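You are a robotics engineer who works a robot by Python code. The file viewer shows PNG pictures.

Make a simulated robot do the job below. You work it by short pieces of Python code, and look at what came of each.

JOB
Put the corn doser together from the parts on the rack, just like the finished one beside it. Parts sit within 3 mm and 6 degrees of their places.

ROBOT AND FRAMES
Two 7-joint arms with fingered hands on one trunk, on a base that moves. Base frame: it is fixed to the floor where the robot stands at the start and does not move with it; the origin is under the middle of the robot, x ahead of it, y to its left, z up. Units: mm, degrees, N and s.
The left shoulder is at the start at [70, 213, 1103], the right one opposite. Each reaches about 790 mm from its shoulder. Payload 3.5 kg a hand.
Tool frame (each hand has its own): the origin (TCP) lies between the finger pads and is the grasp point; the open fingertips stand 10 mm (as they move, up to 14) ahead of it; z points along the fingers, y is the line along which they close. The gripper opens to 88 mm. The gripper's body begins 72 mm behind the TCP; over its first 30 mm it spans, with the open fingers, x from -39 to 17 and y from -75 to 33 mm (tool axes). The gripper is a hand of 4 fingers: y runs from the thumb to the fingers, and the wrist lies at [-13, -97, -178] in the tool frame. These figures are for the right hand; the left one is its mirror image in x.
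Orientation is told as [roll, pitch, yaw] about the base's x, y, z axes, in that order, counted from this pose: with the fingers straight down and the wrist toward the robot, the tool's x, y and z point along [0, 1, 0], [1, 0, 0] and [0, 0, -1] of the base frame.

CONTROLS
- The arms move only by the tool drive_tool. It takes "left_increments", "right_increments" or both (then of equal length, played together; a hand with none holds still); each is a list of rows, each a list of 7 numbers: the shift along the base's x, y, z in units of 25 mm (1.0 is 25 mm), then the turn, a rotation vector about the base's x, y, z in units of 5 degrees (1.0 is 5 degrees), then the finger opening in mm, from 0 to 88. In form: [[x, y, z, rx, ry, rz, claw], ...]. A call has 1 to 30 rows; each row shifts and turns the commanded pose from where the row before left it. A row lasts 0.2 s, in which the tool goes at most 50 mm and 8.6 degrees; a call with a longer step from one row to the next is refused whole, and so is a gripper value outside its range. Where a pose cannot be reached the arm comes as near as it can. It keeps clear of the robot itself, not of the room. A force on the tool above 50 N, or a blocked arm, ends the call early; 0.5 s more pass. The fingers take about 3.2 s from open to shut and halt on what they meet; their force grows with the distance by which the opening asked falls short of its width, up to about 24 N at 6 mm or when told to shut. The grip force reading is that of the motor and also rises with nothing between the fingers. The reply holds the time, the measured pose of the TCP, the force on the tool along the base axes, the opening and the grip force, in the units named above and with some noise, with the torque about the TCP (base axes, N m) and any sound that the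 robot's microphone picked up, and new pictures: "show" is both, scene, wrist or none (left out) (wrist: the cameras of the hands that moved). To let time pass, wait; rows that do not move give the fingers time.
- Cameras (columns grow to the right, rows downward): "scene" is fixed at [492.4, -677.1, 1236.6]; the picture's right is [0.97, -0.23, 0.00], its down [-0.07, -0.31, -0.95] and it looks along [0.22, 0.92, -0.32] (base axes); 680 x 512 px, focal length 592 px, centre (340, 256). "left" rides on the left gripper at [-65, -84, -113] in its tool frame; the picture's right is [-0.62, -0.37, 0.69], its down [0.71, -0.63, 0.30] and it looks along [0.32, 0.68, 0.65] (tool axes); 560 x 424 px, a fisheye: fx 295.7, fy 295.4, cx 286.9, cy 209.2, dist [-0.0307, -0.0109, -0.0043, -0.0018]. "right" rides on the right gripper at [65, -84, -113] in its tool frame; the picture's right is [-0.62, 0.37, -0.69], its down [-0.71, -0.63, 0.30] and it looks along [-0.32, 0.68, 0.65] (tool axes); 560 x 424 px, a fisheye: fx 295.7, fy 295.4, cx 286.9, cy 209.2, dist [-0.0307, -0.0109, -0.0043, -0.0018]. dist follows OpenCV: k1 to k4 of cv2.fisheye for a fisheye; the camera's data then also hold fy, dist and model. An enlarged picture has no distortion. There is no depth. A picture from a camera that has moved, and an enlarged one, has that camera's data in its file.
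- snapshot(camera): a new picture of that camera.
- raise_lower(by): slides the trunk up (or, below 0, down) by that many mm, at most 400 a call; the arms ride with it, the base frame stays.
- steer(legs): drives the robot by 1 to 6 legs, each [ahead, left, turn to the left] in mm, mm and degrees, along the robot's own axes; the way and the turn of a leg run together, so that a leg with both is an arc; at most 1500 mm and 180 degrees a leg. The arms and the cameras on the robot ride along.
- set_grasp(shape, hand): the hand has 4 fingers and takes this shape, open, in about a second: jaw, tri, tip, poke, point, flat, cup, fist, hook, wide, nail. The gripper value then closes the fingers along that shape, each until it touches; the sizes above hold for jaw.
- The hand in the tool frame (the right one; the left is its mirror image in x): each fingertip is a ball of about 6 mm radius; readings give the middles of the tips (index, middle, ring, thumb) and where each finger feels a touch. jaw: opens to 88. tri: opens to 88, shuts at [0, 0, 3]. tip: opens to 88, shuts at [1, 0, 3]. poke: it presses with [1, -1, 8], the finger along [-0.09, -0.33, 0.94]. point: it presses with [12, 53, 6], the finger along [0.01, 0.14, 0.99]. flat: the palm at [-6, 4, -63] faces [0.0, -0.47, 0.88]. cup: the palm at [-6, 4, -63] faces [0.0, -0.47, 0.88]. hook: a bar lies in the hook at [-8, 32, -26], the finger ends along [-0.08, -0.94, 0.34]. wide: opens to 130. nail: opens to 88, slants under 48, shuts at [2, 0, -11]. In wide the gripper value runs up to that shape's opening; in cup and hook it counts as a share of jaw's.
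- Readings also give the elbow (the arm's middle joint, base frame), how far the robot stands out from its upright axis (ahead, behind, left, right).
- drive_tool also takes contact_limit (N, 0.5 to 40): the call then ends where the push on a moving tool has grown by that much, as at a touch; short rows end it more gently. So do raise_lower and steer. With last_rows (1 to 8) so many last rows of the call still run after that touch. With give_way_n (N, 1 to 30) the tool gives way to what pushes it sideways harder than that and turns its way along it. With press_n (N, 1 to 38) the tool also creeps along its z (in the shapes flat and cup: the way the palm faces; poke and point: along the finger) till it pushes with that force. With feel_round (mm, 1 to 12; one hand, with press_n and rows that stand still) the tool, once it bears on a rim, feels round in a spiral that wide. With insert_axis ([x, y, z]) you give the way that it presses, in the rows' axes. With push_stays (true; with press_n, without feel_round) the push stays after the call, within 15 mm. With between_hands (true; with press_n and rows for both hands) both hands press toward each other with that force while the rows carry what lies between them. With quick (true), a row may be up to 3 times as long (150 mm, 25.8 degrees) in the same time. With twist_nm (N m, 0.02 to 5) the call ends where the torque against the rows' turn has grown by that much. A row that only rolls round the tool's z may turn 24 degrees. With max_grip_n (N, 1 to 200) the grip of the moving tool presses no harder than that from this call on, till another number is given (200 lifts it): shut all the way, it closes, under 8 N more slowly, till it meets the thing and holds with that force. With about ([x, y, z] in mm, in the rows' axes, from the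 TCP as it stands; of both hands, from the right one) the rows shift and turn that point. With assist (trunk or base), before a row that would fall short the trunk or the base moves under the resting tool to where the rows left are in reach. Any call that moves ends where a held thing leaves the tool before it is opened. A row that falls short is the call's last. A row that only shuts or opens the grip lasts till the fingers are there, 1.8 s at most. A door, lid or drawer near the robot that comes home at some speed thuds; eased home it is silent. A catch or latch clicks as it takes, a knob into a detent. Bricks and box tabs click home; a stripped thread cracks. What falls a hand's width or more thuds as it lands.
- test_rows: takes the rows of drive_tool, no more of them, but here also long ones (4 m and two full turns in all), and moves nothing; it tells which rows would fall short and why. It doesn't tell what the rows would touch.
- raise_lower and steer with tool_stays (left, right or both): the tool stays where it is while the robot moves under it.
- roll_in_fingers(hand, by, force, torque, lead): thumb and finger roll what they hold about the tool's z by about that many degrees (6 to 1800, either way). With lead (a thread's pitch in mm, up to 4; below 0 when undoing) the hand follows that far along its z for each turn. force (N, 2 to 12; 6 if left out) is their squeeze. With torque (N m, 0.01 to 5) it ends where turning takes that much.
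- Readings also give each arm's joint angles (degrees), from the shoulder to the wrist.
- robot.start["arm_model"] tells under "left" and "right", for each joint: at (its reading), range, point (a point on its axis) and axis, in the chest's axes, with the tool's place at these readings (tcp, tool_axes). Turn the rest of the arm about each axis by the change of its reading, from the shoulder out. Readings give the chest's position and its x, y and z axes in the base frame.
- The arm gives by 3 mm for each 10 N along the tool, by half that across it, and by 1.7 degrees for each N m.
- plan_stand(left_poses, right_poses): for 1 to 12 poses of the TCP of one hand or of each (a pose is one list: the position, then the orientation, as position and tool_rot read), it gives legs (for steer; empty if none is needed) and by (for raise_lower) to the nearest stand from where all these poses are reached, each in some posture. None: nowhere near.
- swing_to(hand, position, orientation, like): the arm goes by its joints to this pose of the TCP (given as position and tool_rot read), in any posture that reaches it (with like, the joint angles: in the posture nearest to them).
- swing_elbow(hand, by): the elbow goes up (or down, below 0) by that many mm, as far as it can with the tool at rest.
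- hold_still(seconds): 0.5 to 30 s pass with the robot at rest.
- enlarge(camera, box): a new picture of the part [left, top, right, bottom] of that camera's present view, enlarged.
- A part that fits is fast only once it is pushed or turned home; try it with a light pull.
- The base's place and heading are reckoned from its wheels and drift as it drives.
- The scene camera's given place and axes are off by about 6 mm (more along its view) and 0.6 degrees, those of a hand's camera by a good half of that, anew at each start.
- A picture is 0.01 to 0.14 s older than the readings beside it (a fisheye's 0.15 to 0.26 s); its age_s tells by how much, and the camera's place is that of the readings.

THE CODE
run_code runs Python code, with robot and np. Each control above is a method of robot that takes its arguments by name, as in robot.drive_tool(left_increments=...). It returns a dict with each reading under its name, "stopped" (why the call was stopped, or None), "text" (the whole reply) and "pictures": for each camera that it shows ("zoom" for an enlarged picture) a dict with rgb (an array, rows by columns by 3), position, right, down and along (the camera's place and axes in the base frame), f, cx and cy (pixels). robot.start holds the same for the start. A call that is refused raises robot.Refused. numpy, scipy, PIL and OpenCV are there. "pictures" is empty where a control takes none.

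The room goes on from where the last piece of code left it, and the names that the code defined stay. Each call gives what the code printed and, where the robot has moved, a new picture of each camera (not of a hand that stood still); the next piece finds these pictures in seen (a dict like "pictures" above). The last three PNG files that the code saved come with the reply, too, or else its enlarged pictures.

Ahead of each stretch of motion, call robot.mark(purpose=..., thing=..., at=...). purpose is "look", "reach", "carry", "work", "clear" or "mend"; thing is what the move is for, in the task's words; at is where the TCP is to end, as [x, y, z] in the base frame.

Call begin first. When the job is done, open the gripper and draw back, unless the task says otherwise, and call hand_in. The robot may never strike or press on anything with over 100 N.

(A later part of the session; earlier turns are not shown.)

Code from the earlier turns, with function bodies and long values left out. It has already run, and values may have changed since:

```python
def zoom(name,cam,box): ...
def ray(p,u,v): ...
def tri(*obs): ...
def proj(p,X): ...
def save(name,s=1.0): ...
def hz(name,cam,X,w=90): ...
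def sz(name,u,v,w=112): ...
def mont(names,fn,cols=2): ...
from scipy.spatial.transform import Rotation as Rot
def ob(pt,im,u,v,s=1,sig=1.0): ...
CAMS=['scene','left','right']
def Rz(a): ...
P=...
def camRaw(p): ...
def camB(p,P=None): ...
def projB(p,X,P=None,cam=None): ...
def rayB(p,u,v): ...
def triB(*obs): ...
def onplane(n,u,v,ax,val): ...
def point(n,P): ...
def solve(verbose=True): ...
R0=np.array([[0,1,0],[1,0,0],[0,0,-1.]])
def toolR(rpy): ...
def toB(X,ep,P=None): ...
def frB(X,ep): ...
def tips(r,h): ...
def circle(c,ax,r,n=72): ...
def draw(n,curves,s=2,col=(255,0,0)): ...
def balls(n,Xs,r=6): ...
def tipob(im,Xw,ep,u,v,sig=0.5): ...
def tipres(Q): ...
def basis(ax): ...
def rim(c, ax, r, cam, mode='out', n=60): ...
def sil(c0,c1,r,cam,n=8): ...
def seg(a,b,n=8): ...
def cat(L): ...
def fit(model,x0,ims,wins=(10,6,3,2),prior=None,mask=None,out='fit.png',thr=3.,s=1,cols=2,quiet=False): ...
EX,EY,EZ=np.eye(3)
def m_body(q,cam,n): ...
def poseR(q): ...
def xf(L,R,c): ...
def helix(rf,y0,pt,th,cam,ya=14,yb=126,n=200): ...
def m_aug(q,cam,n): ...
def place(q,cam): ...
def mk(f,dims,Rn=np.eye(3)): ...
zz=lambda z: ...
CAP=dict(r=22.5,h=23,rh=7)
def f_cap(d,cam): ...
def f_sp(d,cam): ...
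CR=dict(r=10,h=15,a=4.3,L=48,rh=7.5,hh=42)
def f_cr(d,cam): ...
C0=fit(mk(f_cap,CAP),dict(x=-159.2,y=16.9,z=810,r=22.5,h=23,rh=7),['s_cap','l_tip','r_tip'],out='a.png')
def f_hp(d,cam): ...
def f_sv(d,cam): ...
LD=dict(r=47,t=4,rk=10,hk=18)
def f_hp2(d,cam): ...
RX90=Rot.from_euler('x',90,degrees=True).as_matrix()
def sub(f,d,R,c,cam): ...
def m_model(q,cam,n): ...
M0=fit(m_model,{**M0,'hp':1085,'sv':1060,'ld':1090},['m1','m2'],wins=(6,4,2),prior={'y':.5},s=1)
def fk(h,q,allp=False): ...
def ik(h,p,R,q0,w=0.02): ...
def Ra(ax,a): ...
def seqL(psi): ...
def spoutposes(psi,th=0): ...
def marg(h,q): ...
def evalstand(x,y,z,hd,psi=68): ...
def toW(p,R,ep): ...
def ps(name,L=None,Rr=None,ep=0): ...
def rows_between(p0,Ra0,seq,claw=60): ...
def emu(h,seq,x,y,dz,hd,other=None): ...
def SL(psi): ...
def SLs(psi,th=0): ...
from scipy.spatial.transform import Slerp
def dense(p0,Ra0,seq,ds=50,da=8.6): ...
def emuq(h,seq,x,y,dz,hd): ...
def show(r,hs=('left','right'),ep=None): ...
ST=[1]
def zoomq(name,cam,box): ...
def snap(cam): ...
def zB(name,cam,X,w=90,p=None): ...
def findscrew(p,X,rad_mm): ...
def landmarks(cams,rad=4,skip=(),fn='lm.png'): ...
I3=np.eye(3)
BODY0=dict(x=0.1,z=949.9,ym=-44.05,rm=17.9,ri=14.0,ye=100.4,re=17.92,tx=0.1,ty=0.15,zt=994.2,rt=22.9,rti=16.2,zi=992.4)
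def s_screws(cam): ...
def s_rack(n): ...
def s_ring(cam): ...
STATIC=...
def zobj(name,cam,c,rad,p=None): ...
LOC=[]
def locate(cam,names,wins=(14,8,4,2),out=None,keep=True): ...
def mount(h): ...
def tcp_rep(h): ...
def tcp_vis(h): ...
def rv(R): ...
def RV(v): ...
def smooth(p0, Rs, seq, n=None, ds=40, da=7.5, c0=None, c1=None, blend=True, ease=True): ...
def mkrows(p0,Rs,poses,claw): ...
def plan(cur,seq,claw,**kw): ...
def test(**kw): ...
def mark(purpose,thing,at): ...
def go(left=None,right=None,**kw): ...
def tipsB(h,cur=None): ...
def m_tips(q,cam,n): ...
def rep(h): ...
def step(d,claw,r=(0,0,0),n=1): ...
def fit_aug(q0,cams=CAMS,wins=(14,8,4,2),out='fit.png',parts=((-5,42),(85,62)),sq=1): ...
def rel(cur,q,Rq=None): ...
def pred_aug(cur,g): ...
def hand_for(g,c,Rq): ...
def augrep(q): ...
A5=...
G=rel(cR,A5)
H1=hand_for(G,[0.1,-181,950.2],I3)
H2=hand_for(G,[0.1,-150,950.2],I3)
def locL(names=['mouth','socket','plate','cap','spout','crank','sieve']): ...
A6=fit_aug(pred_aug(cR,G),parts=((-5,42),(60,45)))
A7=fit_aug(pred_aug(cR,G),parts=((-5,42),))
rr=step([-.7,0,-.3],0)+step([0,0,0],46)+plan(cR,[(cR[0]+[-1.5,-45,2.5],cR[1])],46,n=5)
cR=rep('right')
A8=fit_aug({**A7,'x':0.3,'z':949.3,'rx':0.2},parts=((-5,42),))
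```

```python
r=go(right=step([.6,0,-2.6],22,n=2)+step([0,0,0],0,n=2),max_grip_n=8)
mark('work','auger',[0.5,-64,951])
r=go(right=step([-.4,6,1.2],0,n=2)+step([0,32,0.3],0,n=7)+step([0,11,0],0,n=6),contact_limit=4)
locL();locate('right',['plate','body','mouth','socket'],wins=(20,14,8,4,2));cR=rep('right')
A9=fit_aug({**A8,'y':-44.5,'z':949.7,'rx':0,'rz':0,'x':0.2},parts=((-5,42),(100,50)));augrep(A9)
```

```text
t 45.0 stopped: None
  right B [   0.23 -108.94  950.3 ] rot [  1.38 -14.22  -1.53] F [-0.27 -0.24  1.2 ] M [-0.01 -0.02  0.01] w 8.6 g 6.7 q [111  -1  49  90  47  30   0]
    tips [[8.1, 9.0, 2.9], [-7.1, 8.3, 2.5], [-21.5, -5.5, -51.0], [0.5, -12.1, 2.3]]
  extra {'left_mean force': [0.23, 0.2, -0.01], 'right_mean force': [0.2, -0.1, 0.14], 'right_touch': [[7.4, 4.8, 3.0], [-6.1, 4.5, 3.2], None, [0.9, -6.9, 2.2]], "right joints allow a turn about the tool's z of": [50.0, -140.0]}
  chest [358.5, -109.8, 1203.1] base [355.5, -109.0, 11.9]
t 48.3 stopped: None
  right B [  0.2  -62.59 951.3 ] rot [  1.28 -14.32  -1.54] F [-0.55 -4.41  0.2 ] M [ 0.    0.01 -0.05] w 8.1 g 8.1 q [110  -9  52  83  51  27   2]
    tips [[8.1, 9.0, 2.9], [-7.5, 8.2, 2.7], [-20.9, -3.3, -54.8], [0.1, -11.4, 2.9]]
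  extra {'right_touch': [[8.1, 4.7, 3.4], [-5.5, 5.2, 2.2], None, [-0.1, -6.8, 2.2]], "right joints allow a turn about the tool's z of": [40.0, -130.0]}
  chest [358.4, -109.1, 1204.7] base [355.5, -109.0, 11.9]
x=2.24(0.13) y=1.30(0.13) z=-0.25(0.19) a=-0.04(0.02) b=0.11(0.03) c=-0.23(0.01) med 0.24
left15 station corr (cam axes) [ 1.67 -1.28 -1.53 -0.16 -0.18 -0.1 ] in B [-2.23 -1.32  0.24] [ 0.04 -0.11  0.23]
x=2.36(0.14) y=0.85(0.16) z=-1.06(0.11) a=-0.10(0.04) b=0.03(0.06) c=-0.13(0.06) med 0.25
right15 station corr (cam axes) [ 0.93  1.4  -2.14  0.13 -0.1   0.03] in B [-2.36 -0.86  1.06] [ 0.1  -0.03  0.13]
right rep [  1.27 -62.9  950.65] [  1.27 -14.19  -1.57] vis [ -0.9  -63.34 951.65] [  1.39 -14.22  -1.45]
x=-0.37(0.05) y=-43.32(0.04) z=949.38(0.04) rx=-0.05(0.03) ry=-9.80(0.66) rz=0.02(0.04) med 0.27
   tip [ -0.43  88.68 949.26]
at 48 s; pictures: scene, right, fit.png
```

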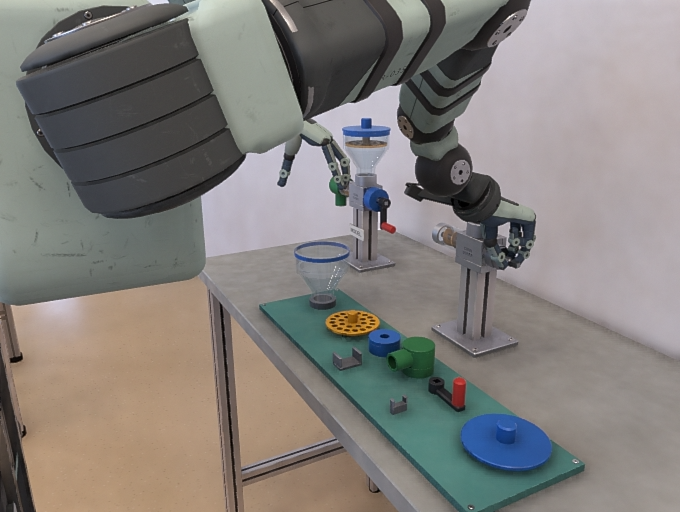

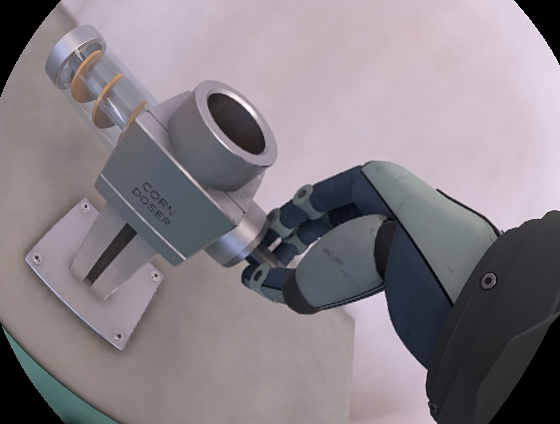

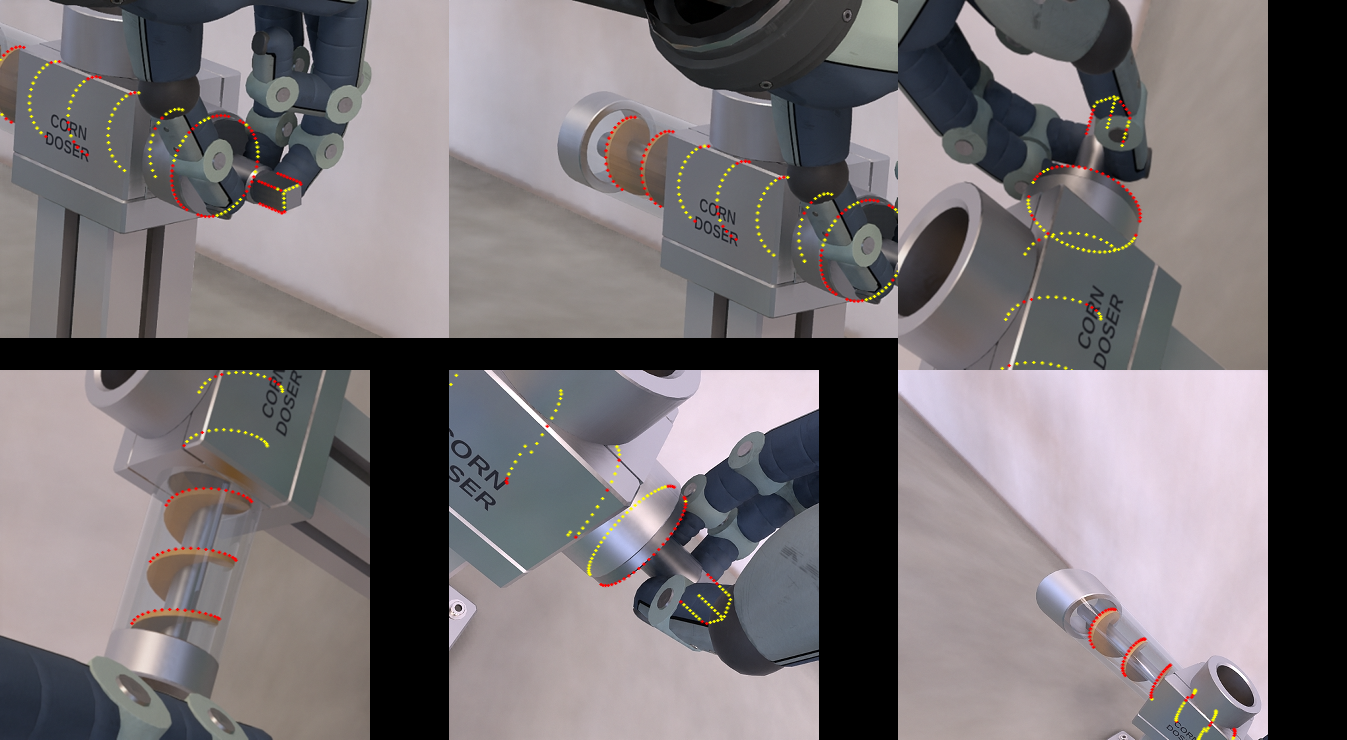

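```python
r=go(right=step([0.6,-0.8,0],0,r=(0,9.3,0),n=3))
mark('clear','auger',[-10,-76,978])
cR=(cR[0]+[0.6,-0.8,0],Ra('y',9.3)@cR[1])
seq=[([-2,-72,976],cR[1]),([-60,-78,982],R0),([-125,-40,940],R0),([-157,10,885],R0),([-159.3,16.5,852],R0)]
rr=step([0,0,0],30)+plan(cR,seq,64,ds=32)
test(right=rr+step([0,0,-26],64))
test(right=rr+plan(seq[-1],[([-159,17,826],R0),([-150,0,880],R0),([-70,-110,940],Ra('x',60)@R0),([0,-112,950],RX90@R0),([0,-45,950],RX90@R0)],64,n=14,ease=False))
```

```text
t 49.2 stopped: None
  right B [  0.67 -63.95 951.6 ] rot [ 1.03 -5.11 -1.49] F [-0.47 -4.12  0.1 ] M [ 0.01 -0.01 -0.06] w 8.0 g 7.9 q [110  -8  53  76  51  14  -4]
    tips [[8.1, 9.0, 2.9], [-7.5, 8.2, 2.7], [-20.9, -3.3, -54.8], [0.1, -11.4, 2.9]]
  extra {'right_touch': [[7.8, 5.7, 2.7], [-6.3, 4.2, 2.2], None, [0.3, -7.2, 2.3]], "right joints allow a turn about the tool's z of": [30.0, -110.0]}
  chest [358.5, -108.8, 1204.7] base [355.6, -109.0, 11.9]
test {'right': 14} ok
test {'right': 27} ok
at 49 s; pictures: scene, right
```

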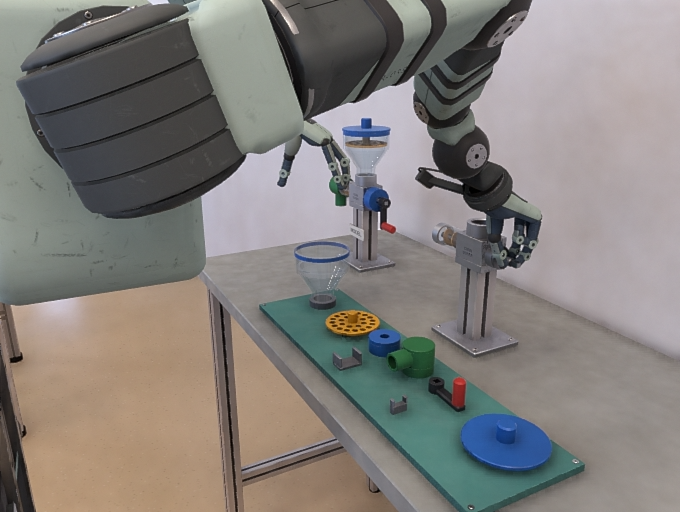

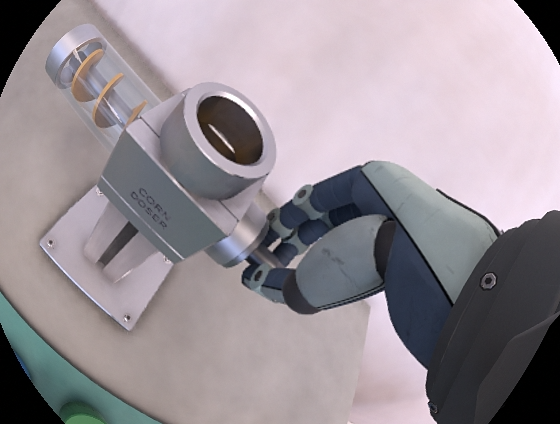

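```python
r=go(right=step([0,-1,0],0)+step([0,0,0],30))
mark('reach','blue cap',[-159,17,827])
cR=(cR[0]+[0,0.3,0],cR[1])
r=go(right=plan(cR,seq,64,ds=32))
locate('right',['plate','cap','spout','sieve'],wins=(20,14,8,4,2));cR=rep('right')
locL(['socket','tube','plate','sieve','ring']);
A10=fit_aug({**A9,'ry':0},['scene','left'],parts=((-18,30),(100,50)));augrep(A10)
```

```text
t 51.0 stopped: None
  right B [  1.61 -62.34 952.3 ] rot [ 1.33 -5.22 -1.47] F [0.4  0.72 0.2 ] M [0.02 0.   0.  ] w 30.1 g 0.0 q [110  -8  53  76  50  14  -4]
    tips [[6.8, 21.6, 4.0], [-6.9, 22.1, 3.3], [-20.9, -6.5, -46.7], [0.3, -20.9, 2.2]]
  extra {"right joints allow a turn about the tool's z of": [30.0, -110.0]}
  chest [357.4, -108.0, 1204.2] base [355.5, -108.9, 11.9]
t 53.8 stopped: None
  right B [-158.72   17.38  850.6 ] rot [-0.2  -0.2   0.06] F [-0.68 -0.23 -0.1 ] M [ 0.   -0.03  0.  ] w 62.9 g 0.1 q [ 96 -22  59  85  68  28  17]
    tips [[6.4, 37.1, 4.5], [-6.1, 37.2, 3.0], [-20.9, -6.5, -46.7], [-0.2, -38.9, 1.8]]
  extra {"right joints allow a turn about the tool's z of": [10.0, -150.0]}
  chest [357.0, -107.5, 1203.2] base [355.6, -109.0, 11.9]
x=0.59(0.08) y=2.24(0.12) z=-2.31(0.09) a=0.04(0.04) b=-0.04(0.03) c=-0.05(0.02) med 0.28
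right18 station corr (cam axes) [ 2.77  1.27 -1.18 -0.   -0.02 -0.07] in B [-0.58 -2.23  2.32] [-0.04  0.04  0.05]
right rep [-157.91   17.9   850.52] [-0.11 -0.19  0.05] vis [-158.52   15.65  852.82] [-0.15 -0.15  0.1 ]
x=-0.57(0.16) y=1.45(0.19) z=0.26(0.18) a=-0.14(0.03) b=-0.10(0.03) c=-0.09(0.02) med 0.25
left18 station corr (cam axes) [ 0.14 -1.3   0.88 -0.18  0.06  0.03] in B [ 0.58 -1.44 -0.27] [0.14 0.1  0.09]
x=-0.03(0.06) y=-43.21(0.04) z=949.27(0.04) rx=-0.11(0.03) ry=-1.48(0.54) rz=-0.08(0.05) med 0.28
   tip [  0.15  88.79 949.02]
at 54 s; pictures: scene, right, fit.png
```

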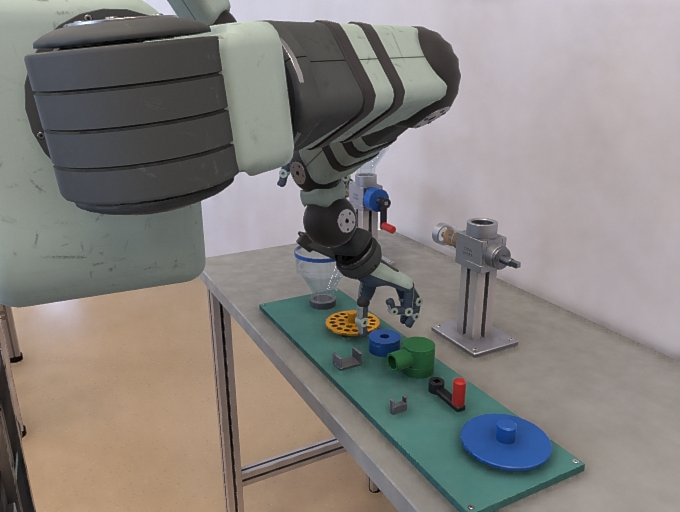

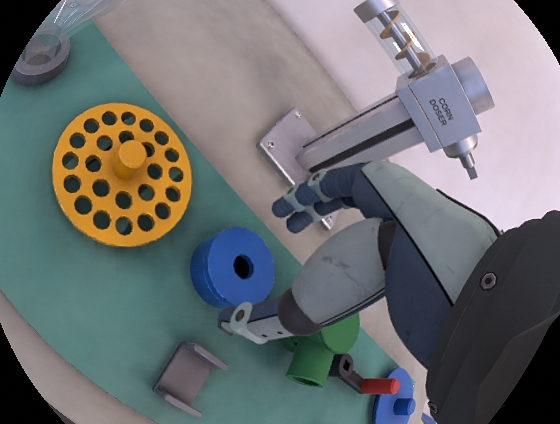

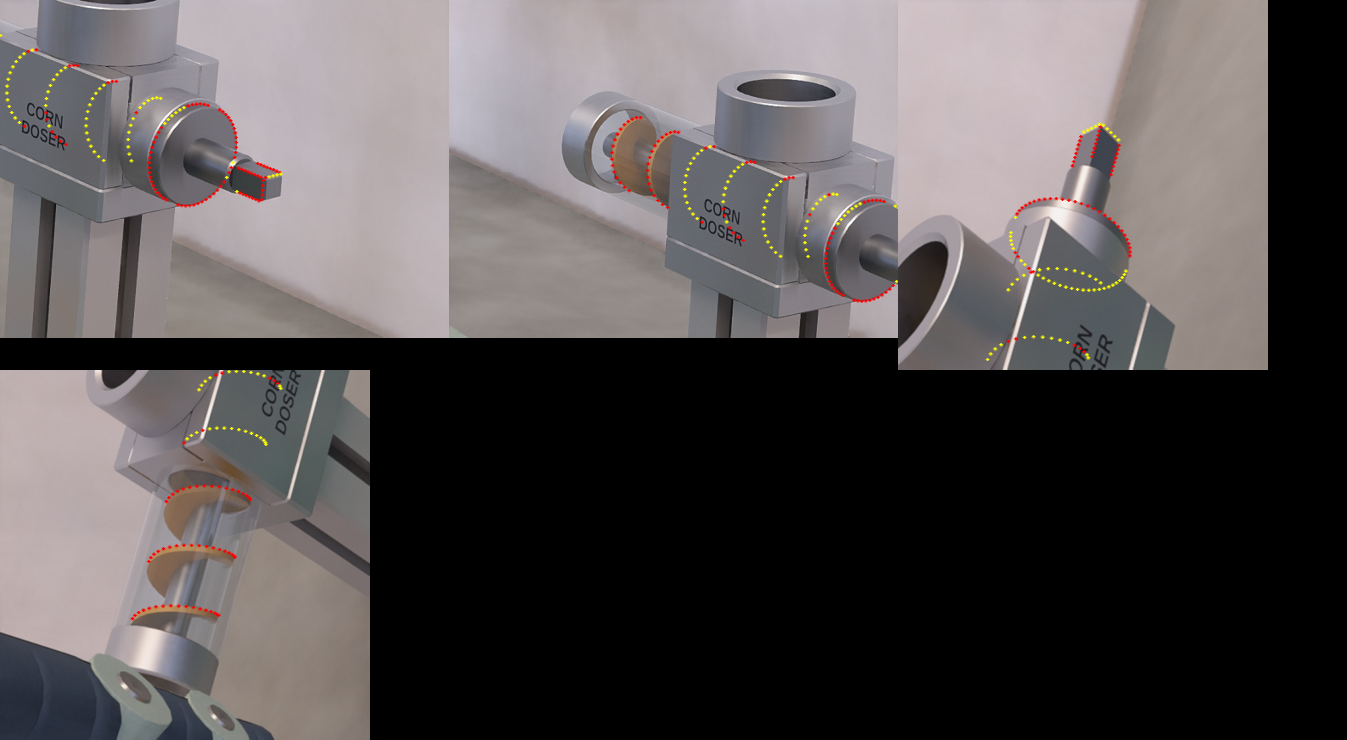

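```python
r=go(right=plan(cR,[([-159.3,16.7,826.3],R0)],56,n=5)+step([0,0,0],0,n=2),max_grip_n=18)
locate('right',['plate','spout','sieve','crank','ring'],wins=(20,14,8,4,2));cR=rep('right')
def fit_part(f,dims,c,R,cams,ctr,rad,wins=(16,10,6,3,2),out='fit.png',prior=None,free=('rx','ry','rz'),mask=None,s=1):
    ims=[]
    for cam in cams: zobj('p_'+cam,cam,np.array(c)+R@ctr,rad);ims.append('p_'+cam)
    q=fit(mk(f,dims,R),dict(x=c[0],y=c[1],z=c[2],**{k:0 for k in free}),ims,wins=wins,out=out,prior=prior or dict(rx=3,ry=3,rz=3),mask=mask,s=s)
    Rn=RV([q.get('rx',0),q.get('ry',0),q.get('rz',0)])@R;print('   axis',Rn[:,2]*57.3,'x-axis',Rn[:,0]*57.3)
    return np.array([q['x'],q['y'],q['z']]),Rn
Cg=fit_part(f_cap,CAP,[C0['x'],C0['y'],C0['z']],I3,['scene','right'],[0,0,12],36)
```

```text
t 57.0 stopped: None
  right B [-160.72   18.84  826.1 ] rot [-0.2  -0.2   0.06] F [ 0.16 -0.56  0.4 ] M [-0.01 -0.04  0.  ] w 37.0 g 18.4 q [ 87 -20  62  80  70  36  11]
    tips [[7.4, 24.8, 4.4], [-8.5, 26.0, 3.4], [-20.9, -6.0, -52.1], [0.5, -27.5, 3.1]]
  extra {'left_mean force': [0.24, -0.06, -0.18], 'right_mean force': [0.13, -0.3, 0.29], 'right_touch': [[7.1, 21.9, 4.0], [-6.4, 23.0, 3.4], None, [-0.5, -22.9, 1.6]], "right joints allow a turn about the tool's z of": [10.0, -140.0]}
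  chest [357.6, -107.0, 1205.5] base [355.5, -109.0, 11.9]
x=1.68(0.08) y=1.16(0.10) z=-0.39(0.06) a=0.04(0.02) b=0.05(0.03) c=-0.07(0.01) med 0.26
right19 station corr (cam axes) [ 0.37  1.77 -1.02  0.07  0.04 -0.05] in B [-1.67 -1.16  0.39] [-0.04 -0.05  0.07]
right rep [-159.05   18.72  825.92] [-0.19 -0.13 -0.01] vis [-160.54   17.57  826.44] [-0.23 -0.18  0.05]
x=-159.66(0.05) y=16.94(0.05) z=810.10(0.04) rx=0.08(0.11) ry=-0.06(0.11) rz=0.02(2.99) med 0.26
   axis [-0.06 -0.08 57.3 ] x-axis [57.3   0.02  0.06]
at 57 s; pictures: scene, right, fit.png
```

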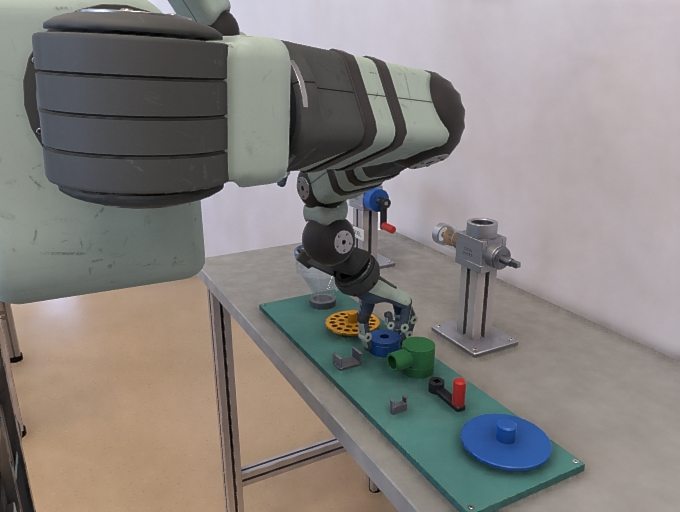

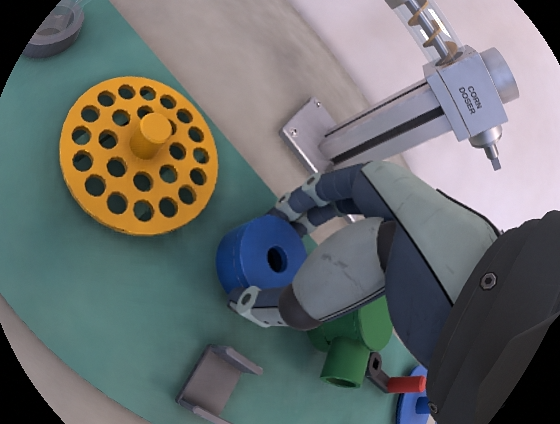

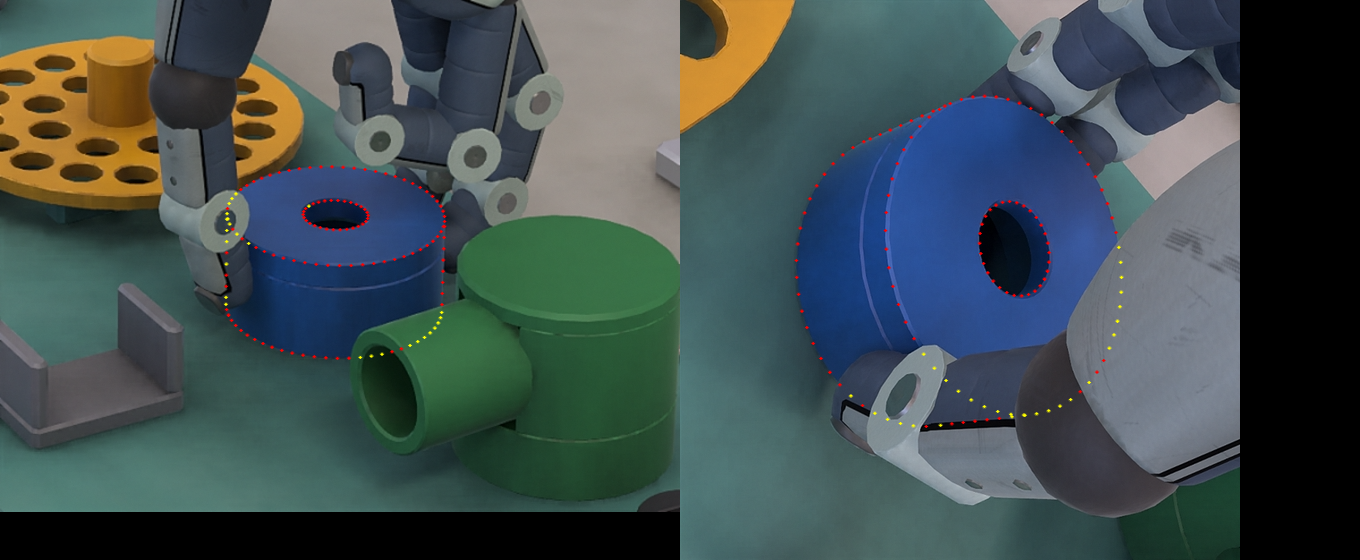

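```python
def relp(cur,pr): return cur[1].T@(pr[0]-cur[0]),cur[1].T@pr[1]
def predp(cur,g): return cur[0]+cur[1]@g[0],cur[1]@g[1]
G=relp(cR,Cg)
RT=Ra('y',10)@RX90
H0_=hand_for(G,[0,-100,949.7],RT);H1=hand_for(G,[0,-73,949.7],RT)
sl=Slerp([0,1],Rot.from_matrix([cR[1],H1[1]]));S=lambda t:sl(t).as_matrix()
seq=[(cR[0]+[0,0,28],S(0)),([-148,0,890],S(.12)),([-105,-70,930],S(.55)),([-45,-118,948],S(.9)),(H0_[0]+[-6,0,0],S(1)),(H0_[0]+[0,10,0],S(1)),H1]
mark('carry','blue cap',[0,-48,950])
rr=plan(cR,seq,0,ds=30,da=7)
if test(right=rr+step([0,45,0],0,n=2)):
    r=go(right=rr)
    locL(['mouth','socket','plate','spout','crank','sieve']);locate('right',['plate','tube','mouth','socket','sieve','spout','hopper'],wins=(20,14,8,4,2),out='a.png');cR=rep('right')
    pr=predp(cR,G);print(pr[0])
    C1=fit_part(f_cap,CAP,*pr,CAMS,[0,0,12],38)
```

```text
test {'right': 20} ok
t 61.7 stopped: None
  right B [  1.67 -87.49 948.  ] rot [89.66  7.83 -8.03] F [0.13 0.48 0.2 ] M [-0.01  0.02 -0.02] w 36.4 g 17.3 q [ 66  30  75  74 -23 -11  -6]
    tips [[7.2, 25.5, 3.4], [-7.2, 25.5, 2.7], [-21.3, -3.9, -55.9], [-0.3, -27.0, 2.6]]
  extra {'right_touch': [[6.2, 22.3, 3.4], [-7.3, 21.1, 2.5], None, [-0.1, -24.1, 1.5]], "right joints allow a turn about the tool's z of": [100.0, -50.0]}
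  chest [360.3, -110.4, 1204.7] base [355.5, -109.0, 11.9]
x=1.64(0.15) y=1.51(0.16) z=-0.33(0.24) a=-0.09(0.03) b=-0.10(0.03) c=-0.17(0.01) med 0.25
left20 station corr (cam axes) [ 1.25 -1.51 -1.12 -0.2   0.04 -0.06] in B [-1.63 -1.52  0.33] [0.09 0.1  0.17]
x=0.98(0.16) y=1.04(0.14) z=-1.02(0.21) a=0.23(0.04) b=0.22(0.04) c=-0.23(0.03) med 0.51
right20 station corr (cam axes) [-0.22 -0.19 -1.73 -0.06 -0.03 -0.39] in B [-0.99 -1.03  1.02] [-0.23 -0.22  0.23]
right rep [  1.63 -88.01 949.62] [89.61  8.   -7.93] vis [  0.49 -89.08 950.45] [89.37  7.98 -7.59]
[  1.12 -72.74 949.65]
x=0.41(0.05) y=-72.21(0.07) z=948.09(0.05) rx=-1.20(0.17) ry=0.71(3.44) rz=1.74(0.17) med 0.56
   axis [  2.09 -57.25   1.22] x-axis [ 56.28   1.83 -10.63]
at 62 s; pictures: scene, right, a.png, fit.png
```

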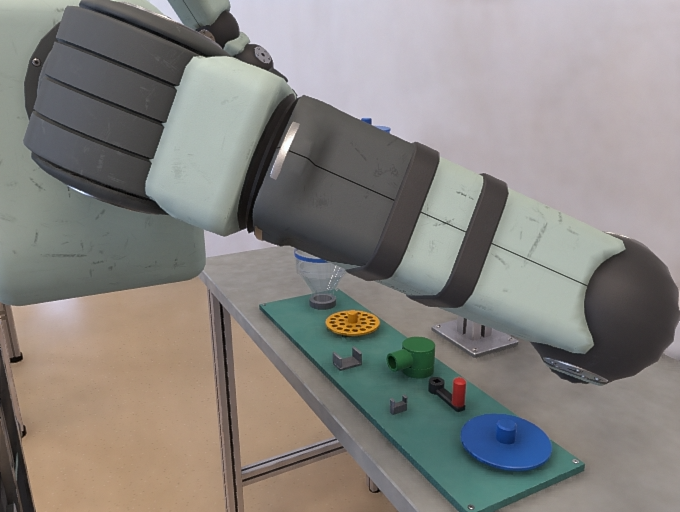

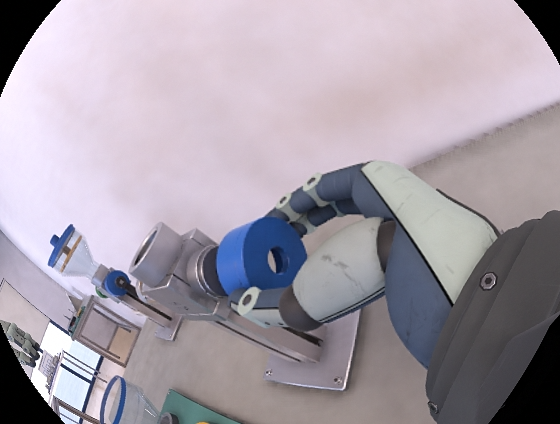

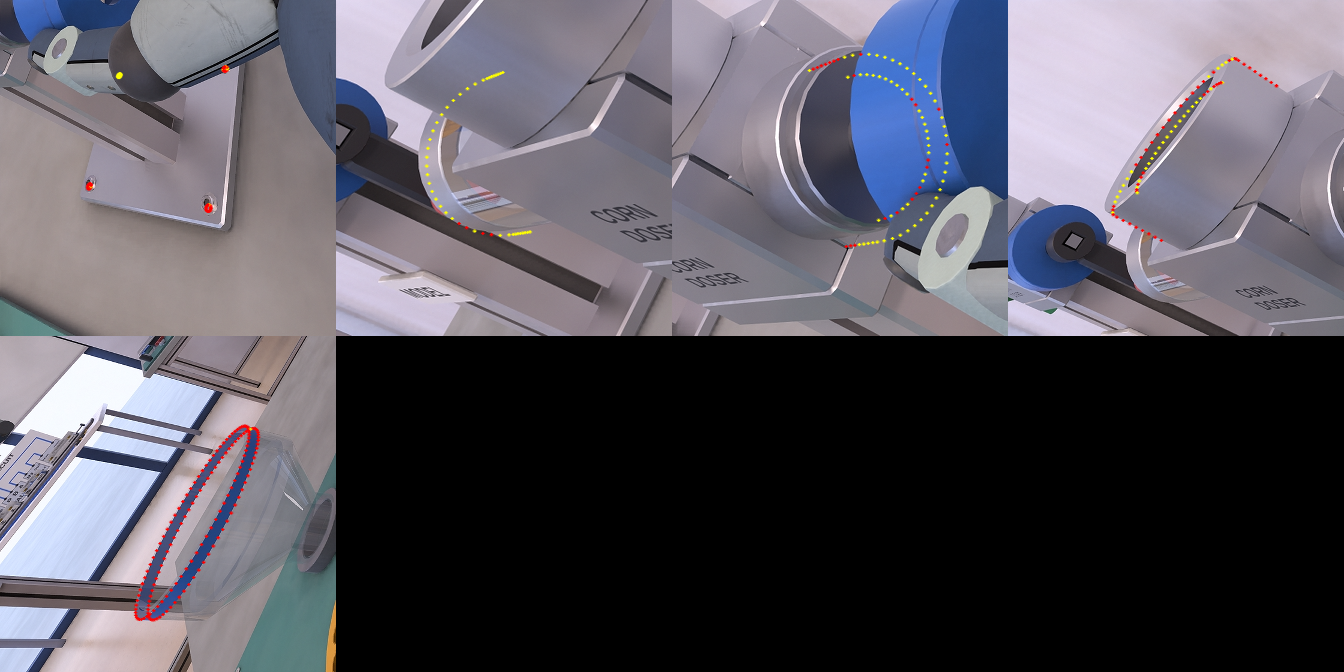

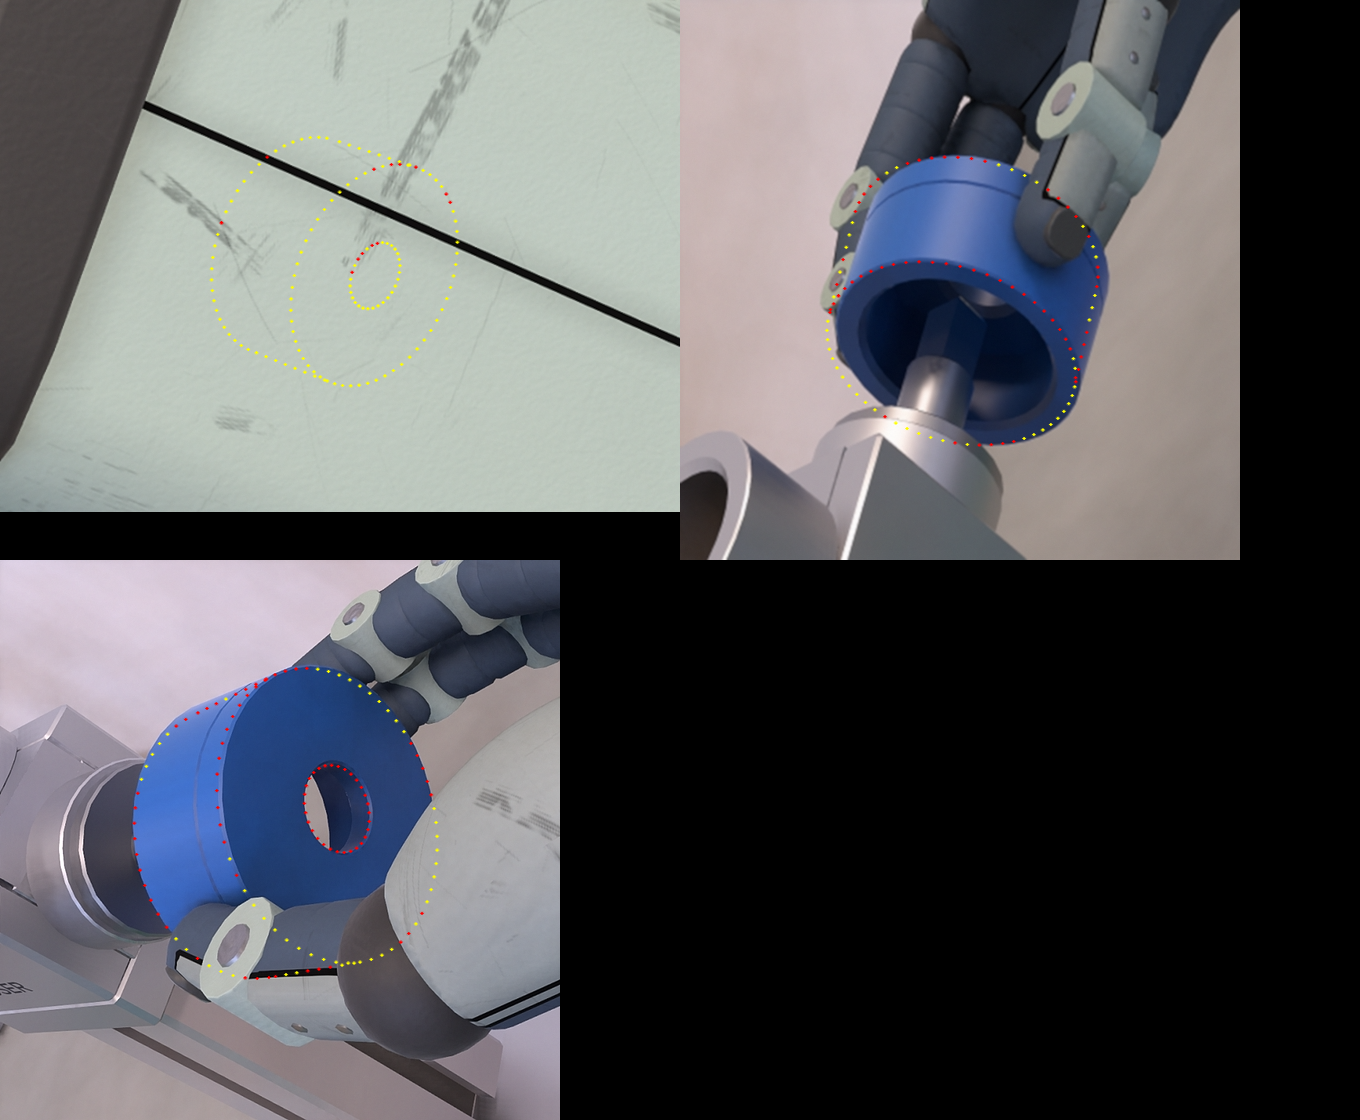

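```python
def f_cap2(d,cam): return f_cap(d,cam)
C1L=fit_part(f_cap,CAP,pr[0]+[-2.2,-1,0],pr[1],['left'],[0,0,12],38,wins=(24,16,10,6,3,2),out='a.png')
MO=np.array([M0['x'],M0['y'],0])
STATIC['mlid']=(lambda cam:sub(f_sv,LD,I3,MO+zz(M0['ld']),cam)[:3]+[rim(MO+zz(M0['hp']-7),EZ,48,cam,'wall')],list(MO+zz(1085)),60)
STATIC['mcap']=(lambda cam:sub(f_cap,CAP,RX90,MO+[0,M0['cap'],949.9],cam)[:3]+sub(f_cr,CR,RX90,MO+[0,M0['cr'],949.9],cam),list(MO+[0,-60,935]),55)
STATIC['collar']=(lambda cam:[sil([0.1,-43,949.9],[0.1,-31,949.9],17.9,cam),rim([0.1,-30.2,949.9],EY,17.9,cam,'wall')],[0,-38,950],26)
STATIC['sock2']=(lambda cam:m_body(BODY0,cam,'')[5:7]+[rim([0.1,0.15,974.2],-EZ,22.9,cam,'wall')],[0,0,986],30)
STATIC['sFL']=(lambda cam:s_screws(cam)[0:1],point('FL',P),10);STATIC['sFR']=(lambda cam:s_screws(cam)[1:2],point('FR',P),10)
st='right%d'%ST[0];Rc,tc=camB(snap('right'));P['s_'+st]=np.r_[Rc.T@[-2.3,-1.5,0.5],0,0,0]
locate('right',['sFL','sFR','sock2','collar','hopper','ring','mlid','mcap'],wins=(20,14,8,4,2),out='b.png');cR=rep('right')
pr=predp(cR,G);print(pr[0])
C1R=fit_part(f_cap,CAP,*pr,['right'],[0,0,12],38,out=None)
C1=fit_part(f_cap,CAP,*C1R,['left','right'],[0,0,12],38)
```

```text
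x=0.13(0.36) y=-73.11(0.34) z=947.00(0.25) rx=0.57(0.20) ry=-0.01(3.00) rz=-1.14(0.16) med 0.25
   axis [ -0.79 -57.29  -0.54] x-axis [56.43 -0.68 -9.9 ]
x=-1.35(0.06) y=-0.01(0.08) z=2.14(0.05) a=-0.01(0.01) b=-0.24(0.01) c=-0.17(0.01) med 0.27
right20 station corr (cam axes) [ 1.89  1.25 -0.83 -0.27 -0.03  0.09] in B [-0.96 -1.48 -1.64] [0.01 0.24 0.17]
right rep [  1.63 -88.01 949.62] [89.61  8.   -7.93] vis [  0.   -89.27 947.7 ] [89.59  8.32 -7.98]
[  0.64 -72.92 946.96]
x=-0.19(0.17) y=-73.60(0.22) z=947.11(0.11) rx=1.90(0.20) ry=-0.01(3.00) rz=0.72(0.26) med 0.29
   axis [  1.01 -57.25  -2.11] x-axis [ 56.35   1.37 -10.32]
x=0.13(0.04) y=-73.38(0.03) z=946.96(0.03) rx=-0.98(0.10) ry=3.08(0.98) rz=-0.82(0.13) med 0.25
   axis [  0.1  -57.29  -1.16] x-axis [ 55.72   0.37 -13.35]
at 62 s; pictures: a.png, b.png, fit.png
```

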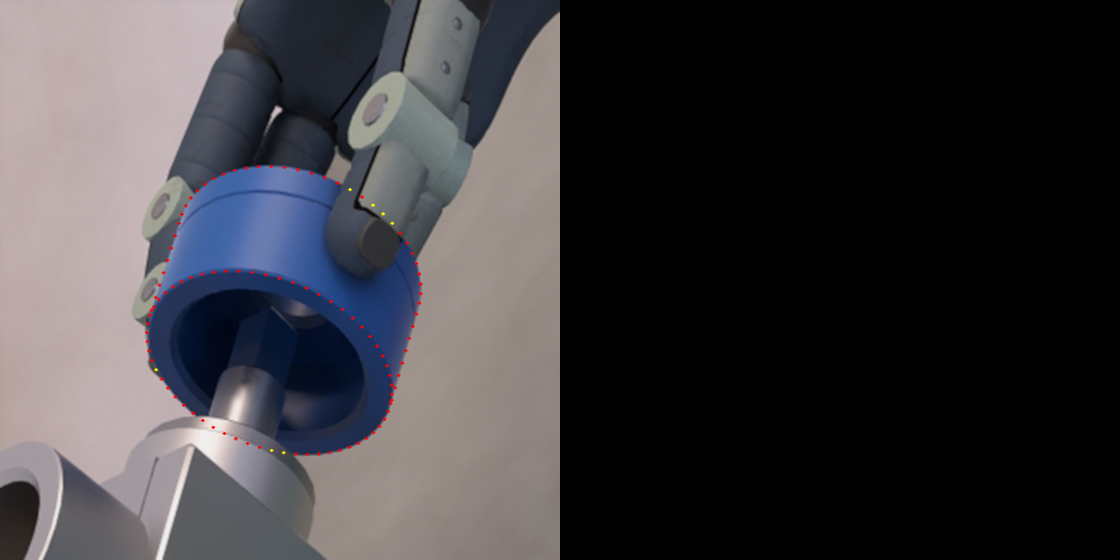

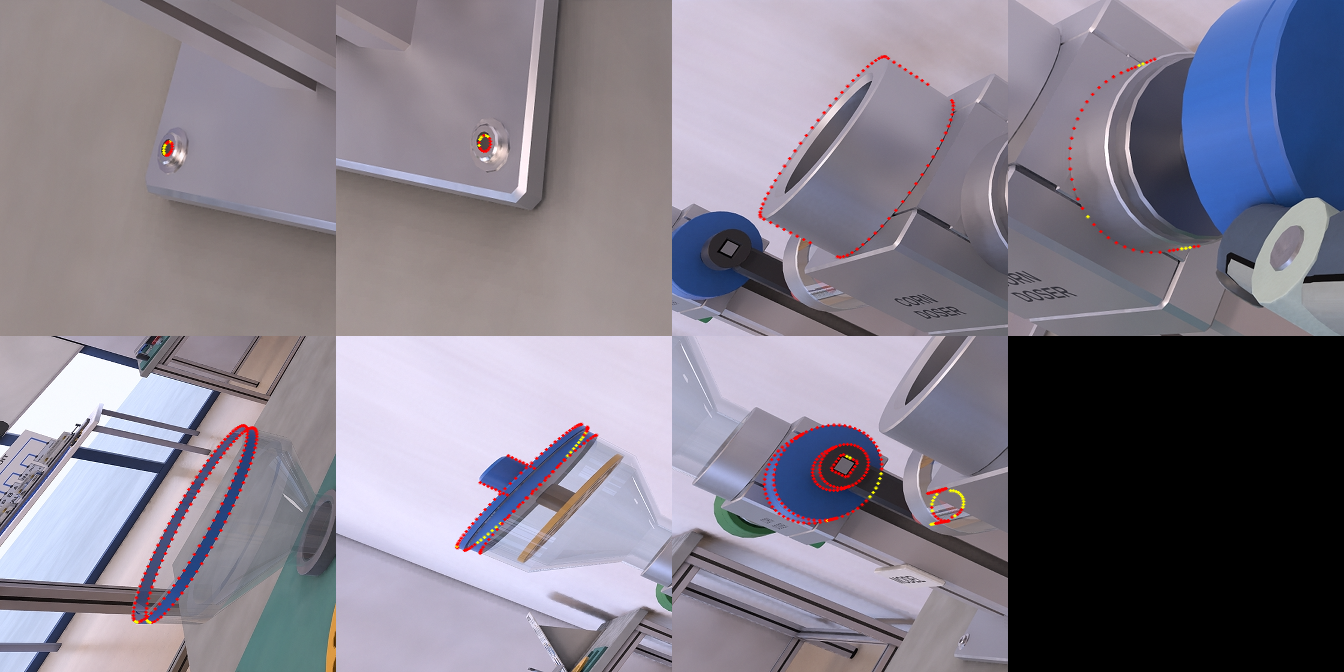

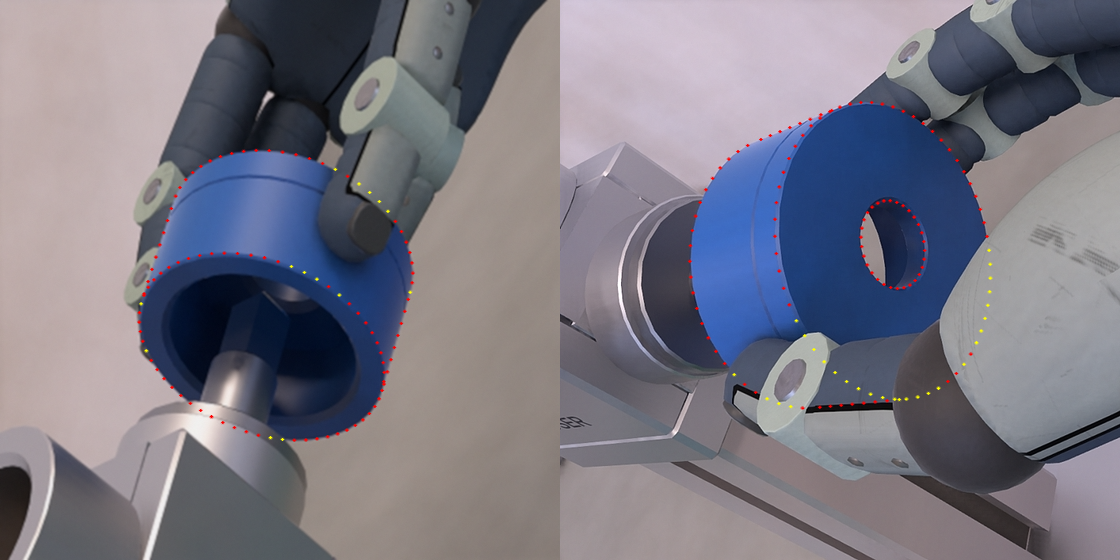

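```python
def align(R,ax):
    a=R[:,2];v=np.cross(a,ax);return RV(np.degrees(np.arcsin(np.linalg.norm(v)))*v/np.linalg.norm(v))@R
def locate2(cam,names,**kw):
    # start from this camera's previous correction
    prev=[l for l in LOC if l['cam']==cam][-1]['st'];st=cam+str(ST[0])
    if 's_'+st not in P: P['s_'+st]=P['s_'+prev].copy()
    locate(cam,names,wins=(24,14,8,4,2),**kw)
SIDE=['sFL','sFR','sock2','hopper','ring','mlid','mcap']
def locL(names=['socket','plate','spout','crank','sieve','ring']): locate2('left',names)
G=relp(cR,C1);RT=align(C1[1],-EY)
H1=hand_for(G,[0.1,-69,949.7],RT);H2=hand_for(G,[0.1,-53,949.7],RT)
r=go(right=plan(cR,[H1],0,n=2,ease=False)+plan(H1,[H2],0,n=4,ease=False),contact_limit=4)
locL();locate2('right',SIDE);cR=rep('right')
C2=fit_part(f_cap,CAP,*predp(cR,G),['left','right'],[0,0,12],38,free=('rx','rz'))
```

```text
t 63.3 stopped: None
  right B [  0.43 -65.23 953.3 ] rot [88.67  7.88 -8.26] F [ 0.06 -0.95  0.  ] M [ 0.02  0.   -0.02] w 36.4 g 18.1 q [ 66  28  76  75 -20  -8  -8]
    tips [[7.2, 25.5, 3.4], [-7.6, 25.8, 2.6], [-21.3, -3.9, -55.9], [-0.3, -27.0, 2.6]]
  extra {'right_touch': [[6.4, 22.4, 3.0], [-6.6, 22.2, 3.3], None, [-0.6, -23.3, 1.7]], "right joints allow a turn about the tool's z of": [100.0, -50.0]}
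  chest [360.3, -110.2, 1204.3] base [355.5, -109.0, 11.9]
x=-0.16(0.12) y=0.18(0.14) z=-0.08(0.17) a=-0.00(0.02) b=-0.01(0.03) c=0.01(0.01) med 0.25
left21 station corr (cam axes) [ 1.13 -1.71 -1.02 -0.2   0.05 -0.05] in B [-1.48 -1.7   0.41] [0.1  0.11 0.15]
x=0.13(0.07) y=1.48(0.07) z=-0.71(0.06) a=-0.06(0.01) b=-0.06(0.01) c=-0.12(0.01) med 0.32
right21 station corr (cam axes) [ 2.43  0.49 -2.19 -0.38 -0.13  0.11] in B [-1.08 -2.99 -0.9 ] [0.07 0.3  0.28]
right rep [  0.85 -66.09 953.16] [88.64  7.91 -8.18] vis [ -1.24 -68.62 952.02] [88.68  8.37 -8.19]
x=-0.87(0.05) y=-52.86(0.05) z=951.28(0.05) rx=1.23(0.18) rz=-0.23(0.19) med 0.53
   axis [ -0.15 -57.28  -1.48] x-axis [ 55.68   0.21 -13.54]
at 63 s; pictures: scene, right, fit.png
```

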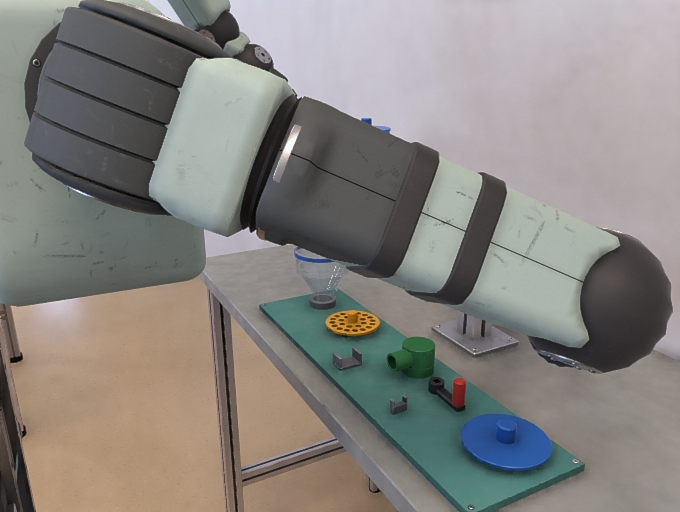

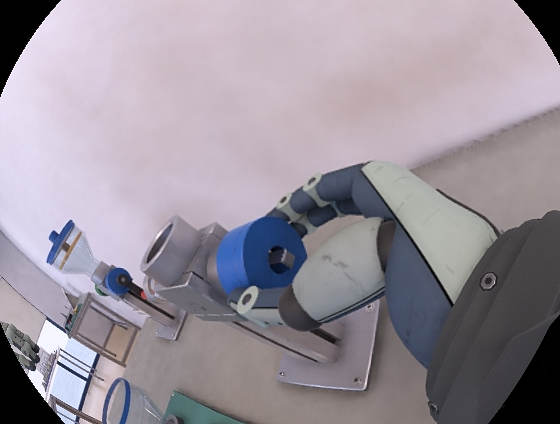

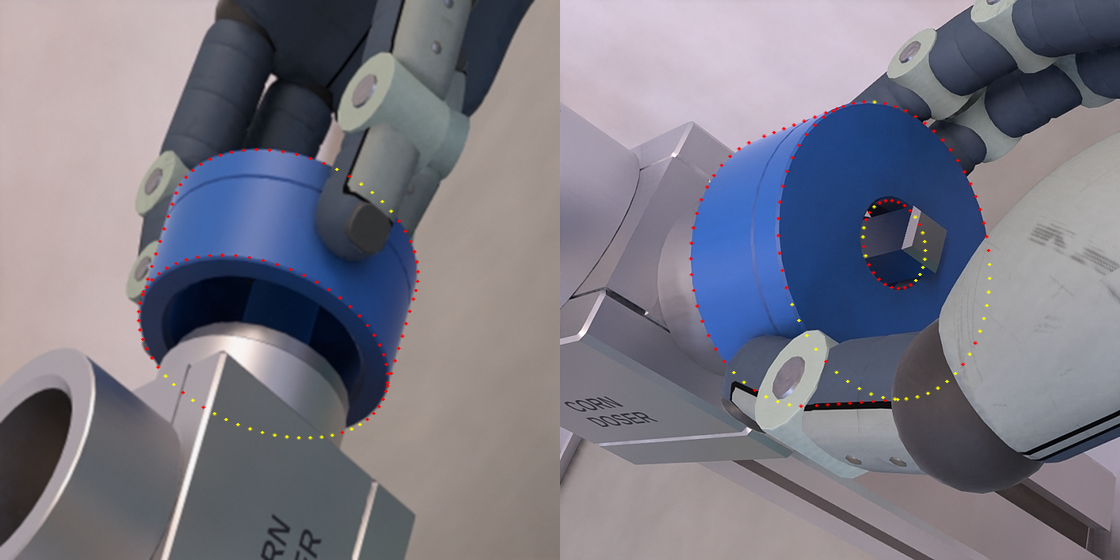

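```python
pr=predp(cR,G);print(pr[0],pr[1][:,2]*57.3)
a=fit_part(f_cap,CAP,*pr,['left'],[0,0,12],38,free=('rx','rz'),out='a.png')
a=fit_part(f_cap,CAP,*pr,['left'],[0,0,12],38,free=(),out=None)
locate('right',SIDE+['collar','plate'],wins=(10,6,4,2),out='b.png');cR=rep('right');pr=predp(cR,G);print(pr[0],pr[1][:,2]*57.3)
C2=fit_part(f_cap,CAP,*pr,['left','right'],[0,0,12],38,free=('rx','rz'),out=None)
```

```text
[ -1.11 -52.75 951.02] [  0.08 -57.3   -0.25]
x=-0.34(0.35) y=-53.48(0.32) z=950.90(0.24) rx=-0.58(0.19) rz=-1.22(0.17) med 0.26
   axis [ -1.14 -57.29   0.33] x-axis [ 55.67  -1.18 -13.53]
x=-0.07(0.33) y=-53.89(0.32) z=950.66(0.23) med 0.14
   axis [  0.08 -57.3   -0.25] x-axis [ 55.68   0.14 -13.54]
x=0.04(0.06) y=0.12(0.06) z=-0.16(0.05) a=0.01(0.01) b=0.00(0.01) c=0.00(0.01) med 0.30
right21 station corr (cam axes) [ 2.4   0.39 -2.36 -0.38 -0.12  0.1 ] in B [-1.12 -3.11 -0.75] [0.06 0.3  0.28]
right rep [  0.85 -66.09 953.16] [88.64  7.91 -8.18] vis [ -1.27 -68.76 952.15] [88.66  8.37 -8.19]
[ -1.14 -52.89 951.14] [  0.08 -57.3   -0.24]
x=-0.97(0.05) y=-52.93(0.05) z=951.27(0.04) rx=0.45(0.14) rz=0.01(0.14) med 0.39
   axis [  0.08 -57.3   -0.69] x-axis [ 55.68   0.25 -13.54]
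at 63 s; pictures: a.png, b.png
```

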